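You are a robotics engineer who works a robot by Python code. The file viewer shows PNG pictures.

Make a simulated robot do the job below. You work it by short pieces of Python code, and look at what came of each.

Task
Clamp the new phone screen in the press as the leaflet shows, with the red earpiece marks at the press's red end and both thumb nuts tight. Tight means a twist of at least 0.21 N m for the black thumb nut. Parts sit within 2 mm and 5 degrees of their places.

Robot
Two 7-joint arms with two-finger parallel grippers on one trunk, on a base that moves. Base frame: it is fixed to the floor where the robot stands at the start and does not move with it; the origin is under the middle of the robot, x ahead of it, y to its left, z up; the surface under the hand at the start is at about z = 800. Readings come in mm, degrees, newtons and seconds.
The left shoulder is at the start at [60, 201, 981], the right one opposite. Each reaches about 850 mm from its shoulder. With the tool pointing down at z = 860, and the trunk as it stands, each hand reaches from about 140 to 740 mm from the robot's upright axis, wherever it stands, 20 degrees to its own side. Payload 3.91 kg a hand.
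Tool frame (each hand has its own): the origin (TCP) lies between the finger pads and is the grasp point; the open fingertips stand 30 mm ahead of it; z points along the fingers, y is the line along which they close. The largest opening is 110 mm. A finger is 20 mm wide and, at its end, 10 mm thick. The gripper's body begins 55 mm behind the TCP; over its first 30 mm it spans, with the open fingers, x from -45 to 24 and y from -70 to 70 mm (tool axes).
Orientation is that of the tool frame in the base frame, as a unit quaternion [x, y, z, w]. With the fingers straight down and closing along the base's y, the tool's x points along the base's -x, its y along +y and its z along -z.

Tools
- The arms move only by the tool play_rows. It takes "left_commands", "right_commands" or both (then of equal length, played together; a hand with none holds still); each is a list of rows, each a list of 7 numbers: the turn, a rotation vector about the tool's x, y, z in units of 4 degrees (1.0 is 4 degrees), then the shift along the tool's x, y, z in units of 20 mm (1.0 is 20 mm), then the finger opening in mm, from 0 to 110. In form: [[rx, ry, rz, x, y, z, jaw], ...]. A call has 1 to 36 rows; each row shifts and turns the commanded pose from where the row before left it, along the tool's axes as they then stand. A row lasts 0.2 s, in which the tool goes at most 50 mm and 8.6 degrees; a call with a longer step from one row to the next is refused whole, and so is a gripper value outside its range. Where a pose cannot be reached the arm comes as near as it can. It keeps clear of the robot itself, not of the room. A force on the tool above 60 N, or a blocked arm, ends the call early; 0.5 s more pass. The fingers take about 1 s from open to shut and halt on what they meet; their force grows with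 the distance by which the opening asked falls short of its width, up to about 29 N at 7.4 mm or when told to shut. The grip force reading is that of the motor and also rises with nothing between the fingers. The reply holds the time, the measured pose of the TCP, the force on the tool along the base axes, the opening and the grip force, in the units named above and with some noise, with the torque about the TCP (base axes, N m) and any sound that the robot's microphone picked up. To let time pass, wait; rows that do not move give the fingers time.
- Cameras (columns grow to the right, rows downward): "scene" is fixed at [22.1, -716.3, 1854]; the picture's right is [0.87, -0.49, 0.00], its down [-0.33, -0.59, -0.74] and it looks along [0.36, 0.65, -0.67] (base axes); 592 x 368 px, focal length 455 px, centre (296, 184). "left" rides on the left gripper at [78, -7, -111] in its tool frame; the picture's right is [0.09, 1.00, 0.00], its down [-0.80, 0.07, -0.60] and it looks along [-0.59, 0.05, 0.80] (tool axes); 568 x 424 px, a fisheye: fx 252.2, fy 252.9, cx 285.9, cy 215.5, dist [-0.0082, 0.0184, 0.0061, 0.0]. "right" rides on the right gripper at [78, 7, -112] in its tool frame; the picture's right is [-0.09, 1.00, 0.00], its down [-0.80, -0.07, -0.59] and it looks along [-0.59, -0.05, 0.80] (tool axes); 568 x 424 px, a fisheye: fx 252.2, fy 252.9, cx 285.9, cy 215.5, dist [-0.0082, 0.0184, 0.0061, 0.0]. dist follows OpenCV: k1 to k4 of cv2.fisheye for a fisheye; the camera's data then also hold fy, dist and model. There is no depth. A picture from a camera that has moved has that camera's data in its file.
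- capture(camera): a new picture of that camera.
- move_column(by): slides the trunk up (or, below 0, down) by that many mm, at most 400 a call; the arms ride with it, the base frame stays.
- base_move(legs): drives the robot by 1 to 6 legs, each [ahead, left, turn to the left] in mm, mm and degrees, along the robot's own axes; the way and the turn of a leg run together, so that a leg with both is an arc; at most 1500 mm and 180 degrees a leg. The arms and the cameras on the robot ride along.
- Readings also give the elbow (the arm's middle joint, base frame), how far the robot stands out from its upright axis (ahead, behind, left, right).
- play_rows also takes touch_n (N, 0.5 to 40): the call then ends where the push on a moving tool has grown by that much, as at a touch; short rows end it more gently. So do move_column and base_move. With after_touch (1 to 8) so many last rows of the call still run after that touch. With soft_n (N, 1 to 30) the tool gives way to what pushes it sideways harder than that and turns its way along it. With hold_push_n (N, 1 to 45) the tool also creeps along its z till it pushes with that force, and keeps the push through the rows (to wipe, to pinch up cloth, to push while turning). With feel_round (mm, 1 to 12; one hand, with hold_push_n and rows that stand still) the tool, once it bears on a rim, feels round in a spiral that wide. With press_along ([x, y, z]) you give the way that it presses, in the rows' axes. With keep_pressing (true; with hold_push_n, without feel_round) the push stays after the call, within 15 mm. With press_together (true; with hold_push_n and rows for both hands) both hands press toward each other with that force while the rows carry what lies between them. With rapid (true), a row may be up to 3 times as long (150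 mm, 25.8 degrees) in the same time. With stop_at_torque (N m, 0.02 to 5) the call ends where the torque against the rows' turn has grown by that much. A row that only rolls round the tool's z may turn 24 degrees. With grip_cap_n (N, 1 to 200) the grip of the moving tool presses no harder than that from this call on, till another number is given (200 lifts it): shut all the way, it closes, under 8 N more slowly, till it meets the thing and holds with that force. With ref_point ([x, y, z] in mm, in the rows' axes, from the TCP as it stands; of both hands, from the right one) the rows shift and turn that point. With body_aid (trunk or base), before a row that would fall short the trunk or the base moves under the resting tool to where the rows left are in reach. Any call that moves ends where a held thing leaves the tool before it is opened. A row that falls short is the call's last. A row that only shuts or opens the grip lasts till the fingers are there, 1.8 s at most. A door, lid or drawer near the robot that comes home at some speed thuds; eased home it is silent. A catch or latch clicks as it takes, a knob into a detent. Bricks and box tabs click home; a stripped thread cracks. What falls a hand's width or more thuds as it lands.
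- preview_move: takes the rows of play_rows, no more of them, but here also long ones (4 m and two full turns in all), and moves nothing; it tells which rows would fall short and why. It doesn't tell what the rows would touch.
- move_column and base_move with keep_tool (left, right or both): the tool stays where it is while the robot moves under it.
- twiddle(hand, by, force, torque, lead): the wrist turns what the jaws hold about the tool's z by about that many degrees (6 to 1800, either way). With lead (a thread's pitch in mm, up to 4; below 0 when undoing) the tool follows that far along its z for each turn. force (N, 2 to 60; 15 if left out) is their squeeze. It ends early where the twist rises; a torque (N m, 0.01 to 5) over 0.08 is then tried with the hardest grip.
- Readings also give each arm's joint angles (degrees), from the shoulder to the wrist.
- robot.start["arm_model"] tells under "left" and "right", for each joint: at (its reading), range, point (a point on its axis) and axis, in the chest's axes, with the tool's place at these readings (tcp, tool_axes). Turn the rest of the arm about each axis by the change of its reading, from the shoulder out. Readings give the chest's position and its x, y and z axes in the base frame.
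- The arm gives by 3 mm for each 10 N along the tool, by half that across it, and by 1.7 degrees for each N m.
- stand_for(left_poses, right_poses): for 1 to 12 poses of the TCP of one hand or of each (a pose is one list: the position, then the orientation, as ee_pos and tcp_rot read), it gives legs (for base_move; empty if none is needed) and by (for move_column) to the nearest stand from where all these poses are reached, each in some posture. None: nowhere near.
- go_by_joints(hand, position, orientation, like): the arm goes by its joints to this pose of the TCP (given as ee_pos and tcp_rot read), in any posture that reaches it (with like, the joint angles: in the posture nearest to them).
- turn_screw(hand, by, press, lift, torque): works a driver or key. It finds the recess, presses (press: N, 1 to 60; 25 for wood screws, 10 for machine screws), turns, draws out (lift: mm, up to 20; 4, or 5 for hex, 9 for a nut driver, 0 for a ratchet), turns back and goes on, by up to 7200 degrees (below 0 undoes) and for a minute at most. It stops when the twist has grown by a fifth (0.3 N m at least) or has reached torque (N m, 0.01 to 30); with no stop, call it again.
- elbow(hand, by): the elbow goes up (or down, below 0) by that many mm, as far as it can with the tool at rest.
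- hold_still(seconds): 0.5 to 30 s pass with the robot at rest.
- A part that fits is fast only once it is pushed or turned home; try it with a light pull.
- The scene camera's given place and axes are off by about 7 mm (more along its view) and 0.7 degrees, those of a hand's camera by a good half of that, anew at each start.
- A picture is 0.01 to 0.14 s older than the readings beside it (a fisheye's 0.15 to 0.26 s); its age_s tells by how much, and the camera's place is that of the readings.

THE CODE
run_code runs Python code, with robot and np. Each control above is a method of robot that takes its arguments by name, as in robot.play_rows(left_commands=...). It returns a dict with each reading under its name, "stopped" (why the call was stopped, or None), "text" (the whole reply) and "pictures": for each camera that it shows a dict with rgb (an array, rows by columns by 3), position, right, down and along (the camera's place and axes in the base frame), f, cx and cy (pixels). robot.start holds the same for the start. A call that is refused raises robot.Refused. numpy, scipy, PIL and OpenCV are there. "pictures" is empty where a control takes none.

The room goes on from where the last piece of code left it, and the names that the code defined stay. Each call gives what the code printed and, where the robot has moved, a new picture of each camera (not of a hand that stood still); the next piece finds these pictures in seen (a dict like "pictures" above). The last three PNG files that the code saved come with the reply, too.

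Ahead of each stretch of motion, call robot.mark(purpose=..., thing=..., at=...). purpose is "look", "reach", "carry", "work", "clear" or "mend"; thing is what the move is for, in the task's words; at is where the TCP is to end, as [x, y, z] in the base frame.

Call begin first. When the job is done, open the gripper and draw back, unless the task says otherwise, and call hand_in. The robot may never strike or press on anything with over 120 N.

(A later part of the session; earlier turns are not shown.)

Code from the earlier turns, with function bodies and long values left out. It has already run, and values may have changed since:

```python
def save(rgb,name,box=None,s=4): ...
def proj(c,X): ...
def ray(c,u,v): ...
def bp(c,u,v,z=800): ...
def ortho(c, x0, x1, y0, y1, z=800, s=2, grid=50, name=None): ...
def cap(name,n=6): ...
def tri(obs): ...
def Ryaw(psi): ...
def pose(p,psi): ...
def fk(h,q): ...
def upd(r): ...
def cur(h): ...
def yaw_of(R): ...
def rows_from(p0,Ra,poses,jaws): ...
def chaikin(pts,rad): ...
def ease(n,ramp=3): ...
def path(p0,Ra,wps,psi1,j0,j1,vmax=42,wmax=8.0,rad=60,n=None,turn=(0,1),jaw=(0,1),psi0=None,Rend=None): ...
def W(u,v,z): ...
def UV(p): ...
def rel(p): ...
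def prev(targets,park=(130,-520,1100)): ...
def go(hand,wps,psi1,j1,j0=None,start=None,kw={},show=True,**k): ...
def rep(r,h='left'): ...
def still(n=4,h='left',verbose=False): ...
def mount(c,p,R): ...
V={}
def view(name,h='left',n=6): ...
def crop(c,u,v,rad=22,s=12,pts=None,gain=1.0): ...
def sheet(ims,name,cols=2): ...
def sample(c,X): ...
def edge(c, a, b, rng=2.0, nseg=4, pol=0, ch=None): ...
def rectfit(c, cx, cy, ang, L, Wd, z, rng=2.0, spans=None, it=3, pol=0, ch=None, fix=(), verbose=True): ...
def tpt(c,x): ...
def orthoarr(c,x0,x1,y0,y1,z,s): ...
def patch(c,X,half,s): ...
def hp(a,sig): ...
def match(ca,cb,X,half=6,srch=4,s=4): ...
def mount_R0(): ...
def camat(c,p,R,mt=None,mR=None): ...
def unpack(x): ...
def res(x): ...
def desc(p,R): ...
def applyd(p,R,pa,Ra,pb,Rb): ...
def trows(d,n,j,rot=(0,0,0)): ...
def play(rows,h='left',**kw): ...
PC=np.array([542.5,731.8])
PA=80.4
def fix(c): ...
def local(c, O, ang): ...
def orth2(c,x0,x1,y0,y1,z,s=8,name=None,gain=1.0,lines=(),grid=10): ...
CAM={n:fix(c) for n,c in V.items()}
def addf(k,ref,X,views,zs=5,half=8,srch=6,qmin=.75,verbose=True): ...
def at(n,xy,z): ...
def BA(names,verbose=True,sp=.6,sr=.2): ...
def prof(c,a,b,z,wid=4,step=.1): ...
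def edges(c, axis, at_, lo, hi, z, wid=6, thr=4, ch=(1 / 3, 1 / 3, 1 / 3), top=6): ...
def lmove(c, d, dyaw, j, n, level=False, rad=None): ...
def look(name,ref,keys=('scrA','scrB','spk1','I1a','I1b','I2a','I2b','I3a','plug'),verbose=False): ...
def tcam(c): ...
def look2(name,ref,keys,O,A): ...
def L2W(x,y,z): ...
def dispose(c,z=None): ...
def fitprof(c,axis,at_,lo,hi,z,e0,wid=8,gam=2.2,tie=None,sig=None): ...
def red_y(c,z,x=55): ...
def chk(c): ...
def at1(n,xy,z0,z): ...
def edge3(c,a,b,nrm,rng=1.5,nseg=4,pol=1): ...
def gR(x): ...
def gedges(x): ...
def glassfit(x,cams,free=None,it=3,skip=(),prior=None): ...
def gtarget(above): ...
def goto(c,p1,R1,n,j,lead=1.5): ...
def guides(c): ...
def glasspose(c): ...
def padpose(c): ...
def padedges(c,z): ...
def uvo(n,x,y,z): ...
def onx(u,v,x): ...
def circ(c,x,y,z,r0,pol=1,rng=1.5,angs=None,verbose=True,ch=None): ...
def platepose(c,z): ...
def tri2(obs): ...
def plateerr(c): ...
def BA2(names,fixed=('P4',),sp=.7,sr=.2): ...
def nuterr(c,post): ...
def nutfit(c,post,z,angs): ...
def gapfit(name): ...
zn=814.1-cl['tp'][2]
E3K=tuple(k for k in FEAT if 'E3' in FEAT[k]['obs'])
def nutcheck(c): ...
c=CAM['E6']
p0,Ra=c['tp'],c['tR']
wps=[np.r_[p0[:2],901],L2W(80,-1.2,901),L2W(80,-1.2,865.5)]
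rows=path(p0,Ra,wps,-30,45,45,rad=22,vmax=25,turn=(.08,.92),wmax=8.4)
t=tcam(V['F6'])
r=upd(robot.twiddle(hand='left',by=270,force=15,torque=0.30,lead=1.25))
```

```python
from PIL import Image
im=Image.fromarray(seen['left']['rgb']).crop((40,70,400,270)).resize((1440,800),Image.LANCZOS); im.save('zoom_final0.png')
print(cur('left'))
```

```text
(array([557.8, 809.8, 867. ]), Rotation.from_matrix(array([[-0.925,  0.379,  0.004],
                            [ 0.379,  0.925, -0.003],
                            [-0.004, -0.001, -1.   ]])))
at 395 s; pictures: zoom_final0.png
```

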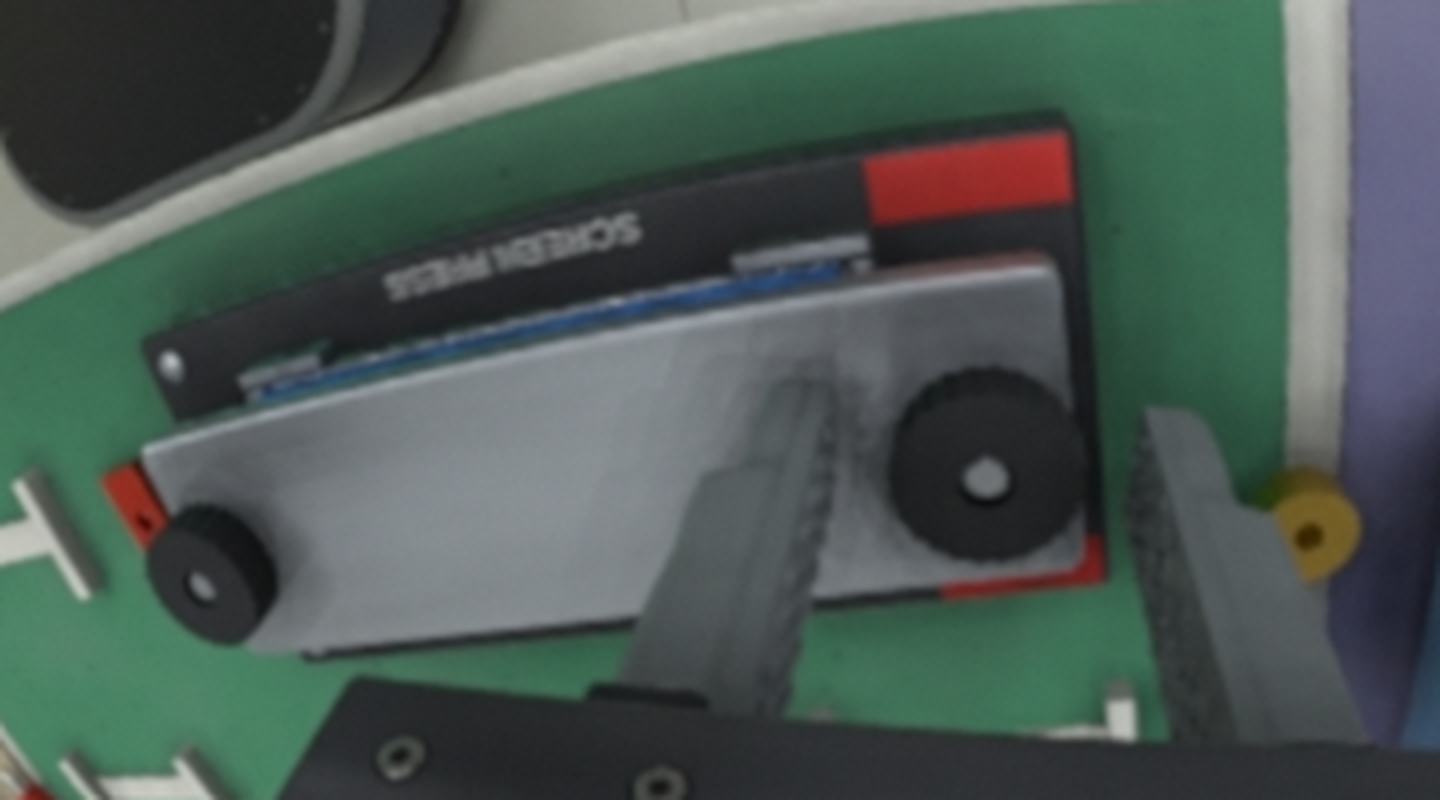

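```python
p0,Ra=cur('left'); psi=yaw_of(Ra)
end=np.array([535.,755.,1000.])
robot.mark(purpose='clear',thing='thumb nut at the red end',at=[float(v) for v in end])
rows=path(p0,Ra,[p0+np.array([0,0,85.]),end],psi,45.8,70,rad=40,vmax=32,jaw=(0.35,1))
print(len(rows))
pv=robot.preview_move(left_commands=[[float(x) for x in r] for r in rows]); print(pv['text'][:400])
r=play(rows)
```

```text
8
every row is in reach
t 397.1 stop None | p [535.0, 756.4, 998.6] yaw -22.26 tilt [ 0.2  -0.16] F [0.3, 0.1, 0.1] T [0.0, 0.02, -0.01] w 72.8 g 0.0
    ["left joints allow a turn about the tool's z of: [120.0, -280.0]"]
at 397 s; pictures: scene, left
```

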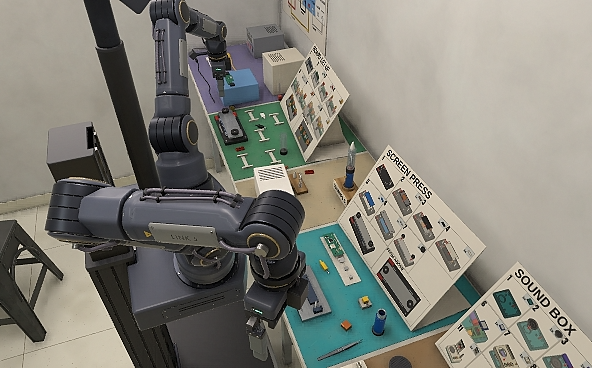

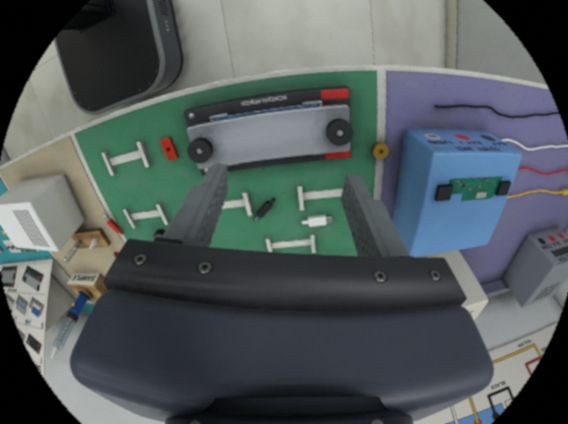

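```python
c=view('final')
save(c['rgb'],'final_left.png',(90,60,420,270),4.5)
s=cap('scene',8)
save(s['rgb'],'final_scene.png',(190,60,350,200),7)
s0=robot.start['pictures']['scene']['rgb']
save(s0,'start_scene.png',(190,60,350,200),7)
```

```text
at 397 s; pictures: final_left.png, final_scene.png, start_scene.png
```

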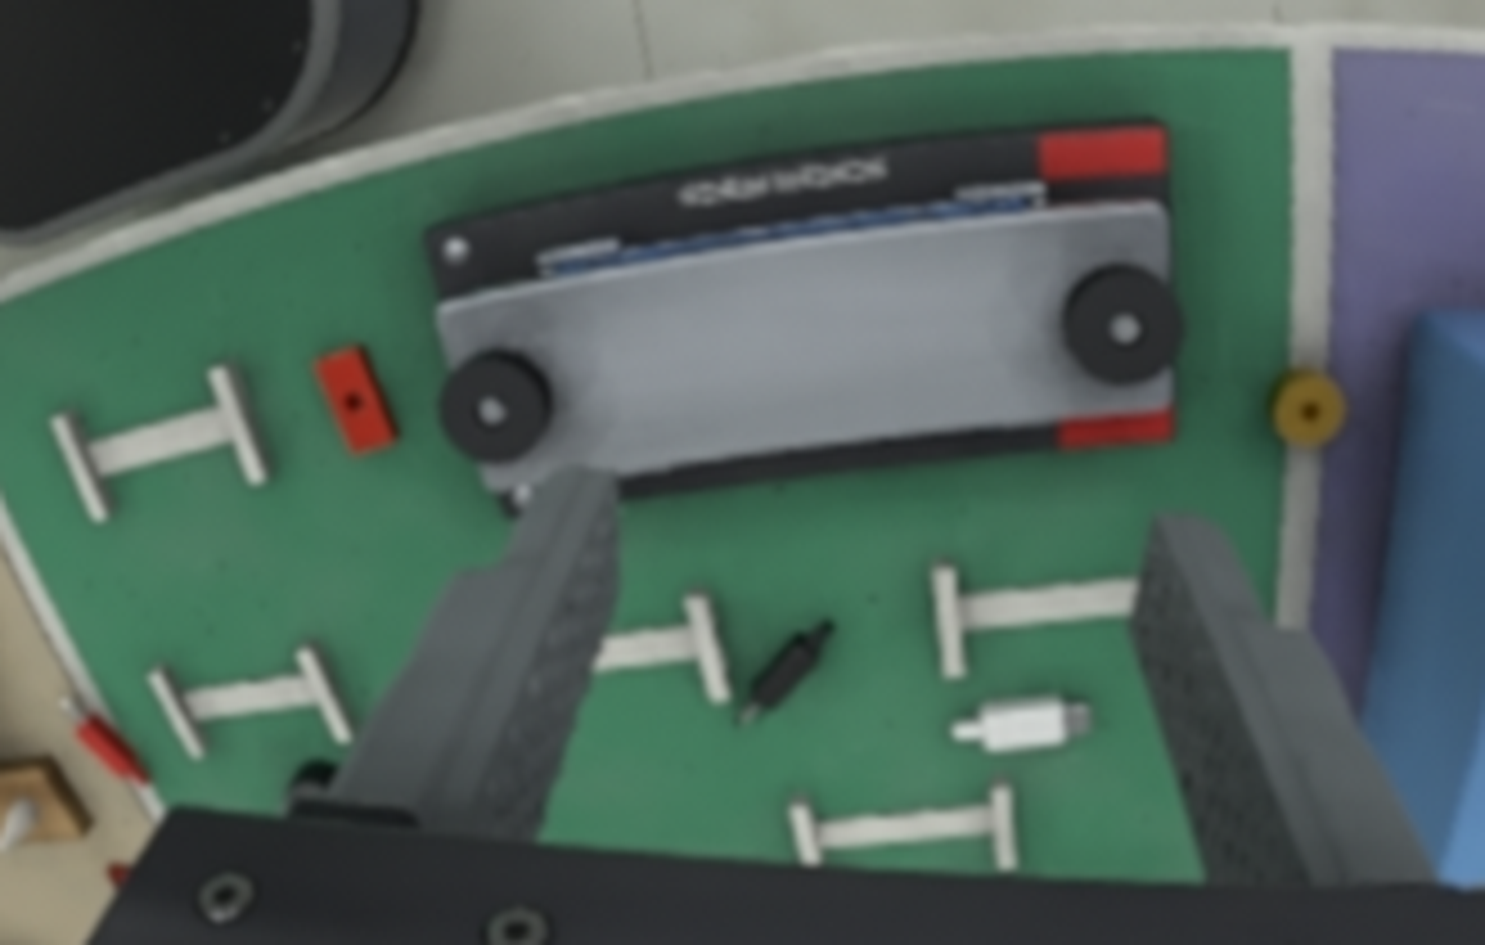

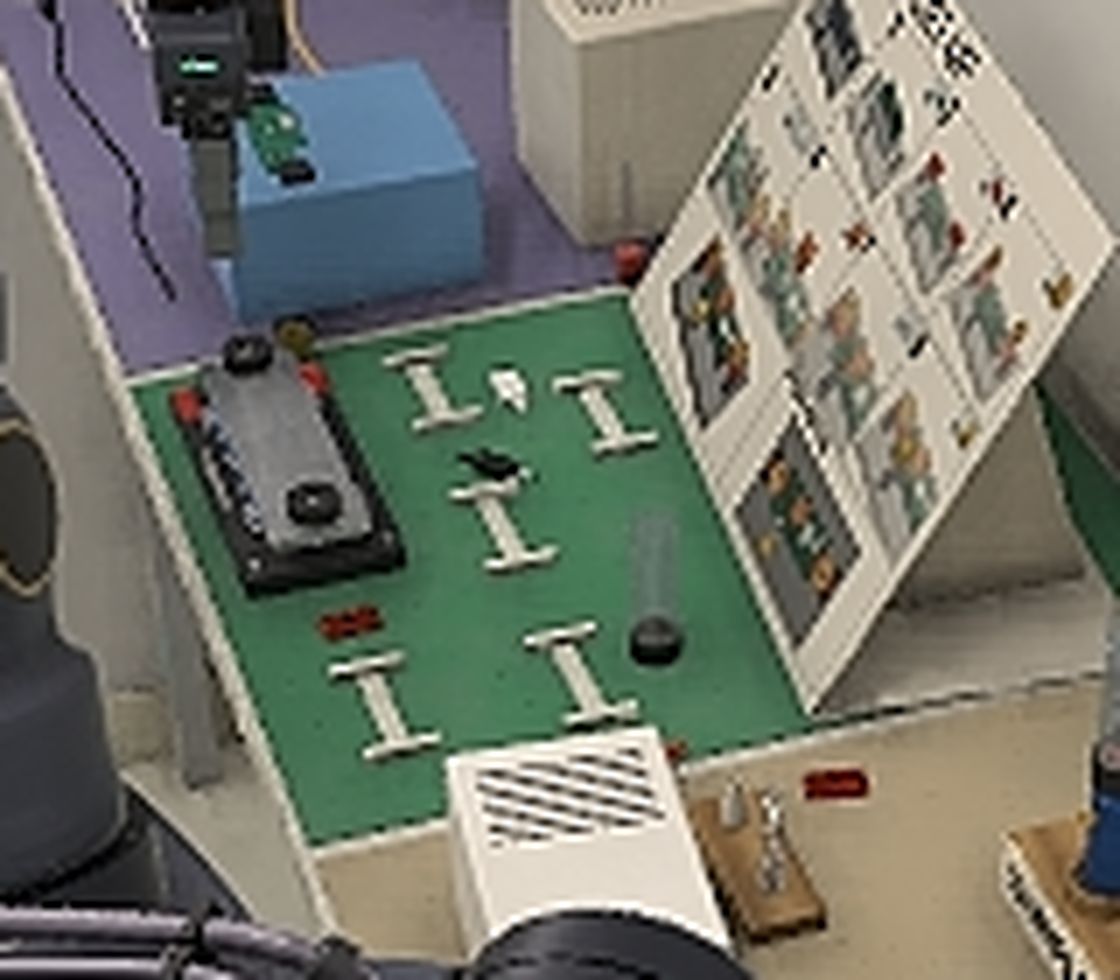

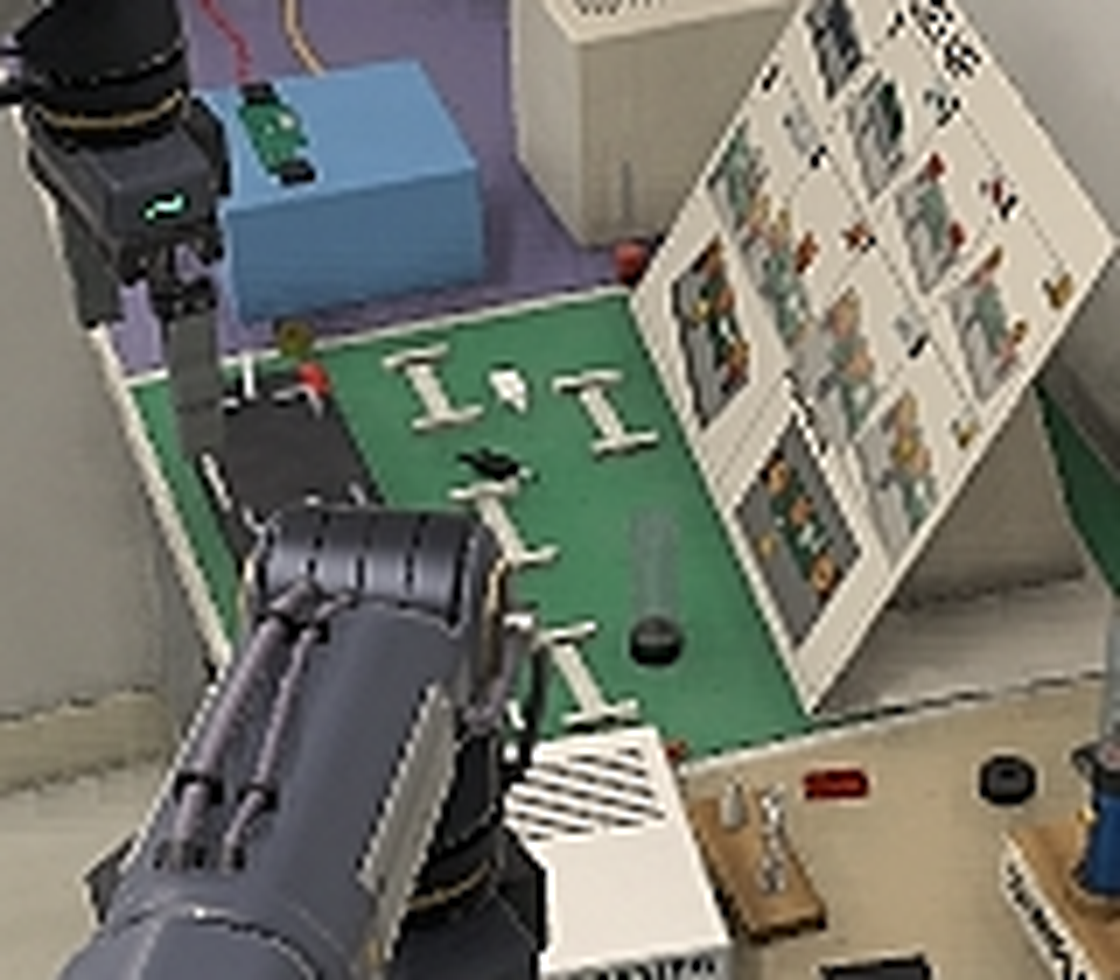

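```python
box=(230,130,480,368)
A=Image.fromarray(s0).crop(box).resize((875,833),Image.LANCZOS);B=Image.fromarray(s['rgb']).crop(box).resize((875,833),Image.LANCZOS)
W=Image.new('RGB',(1750,833));W.paste(A,(0,0));W.paste(B,(875,0));W.save('cmp.png')
```

```text
at 397 s; pictures: cmp.png
```

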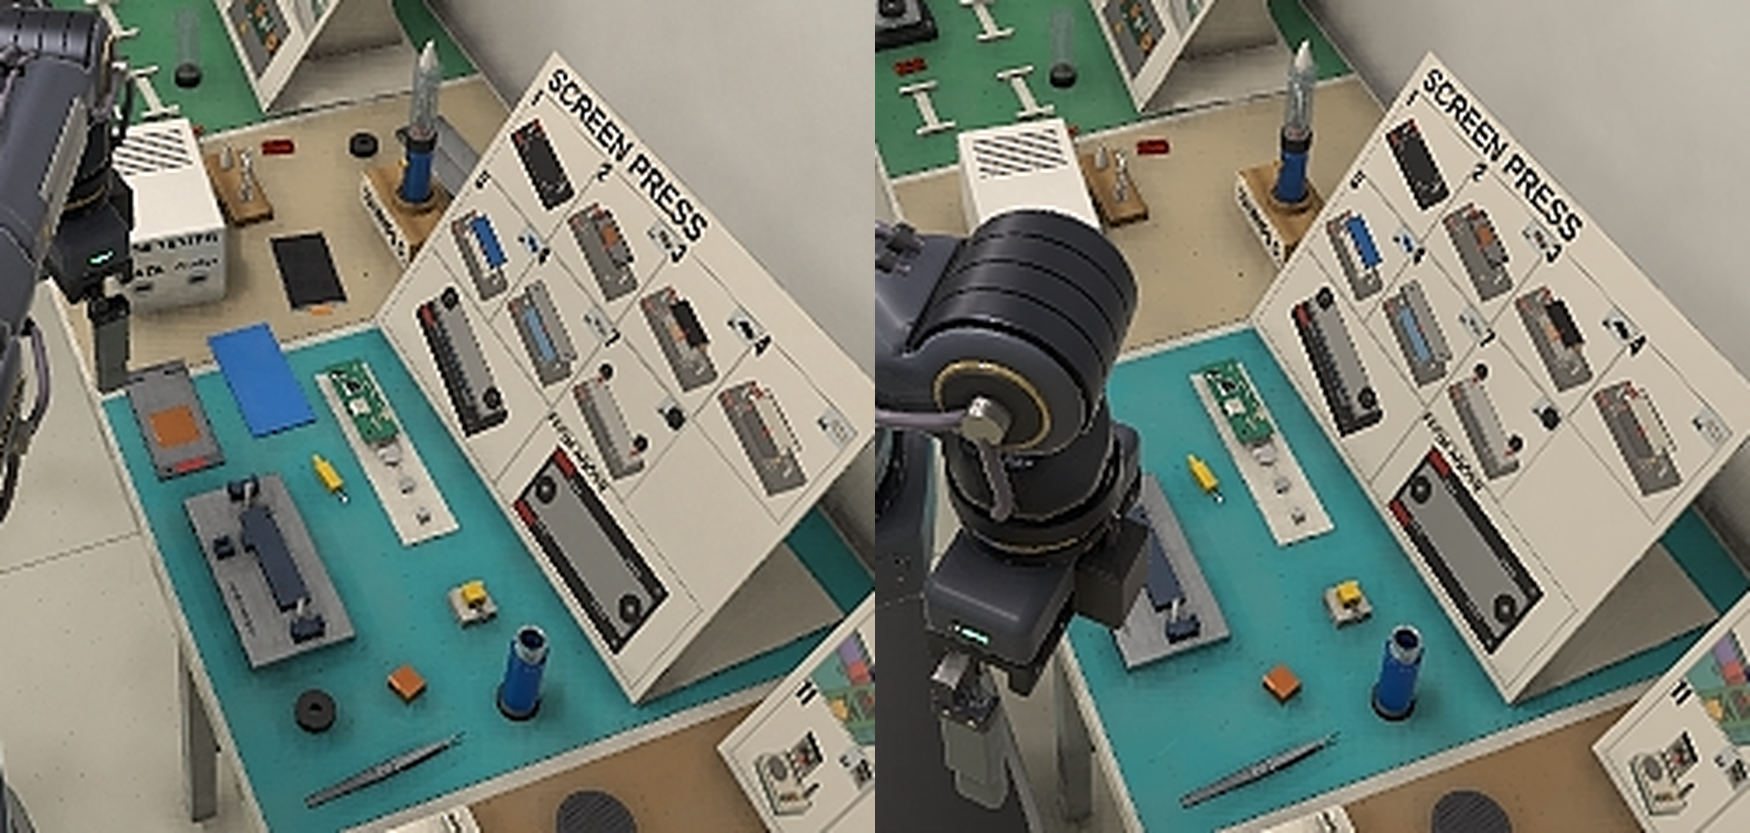

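Request:
hand_in()

```text
Handed in.
```

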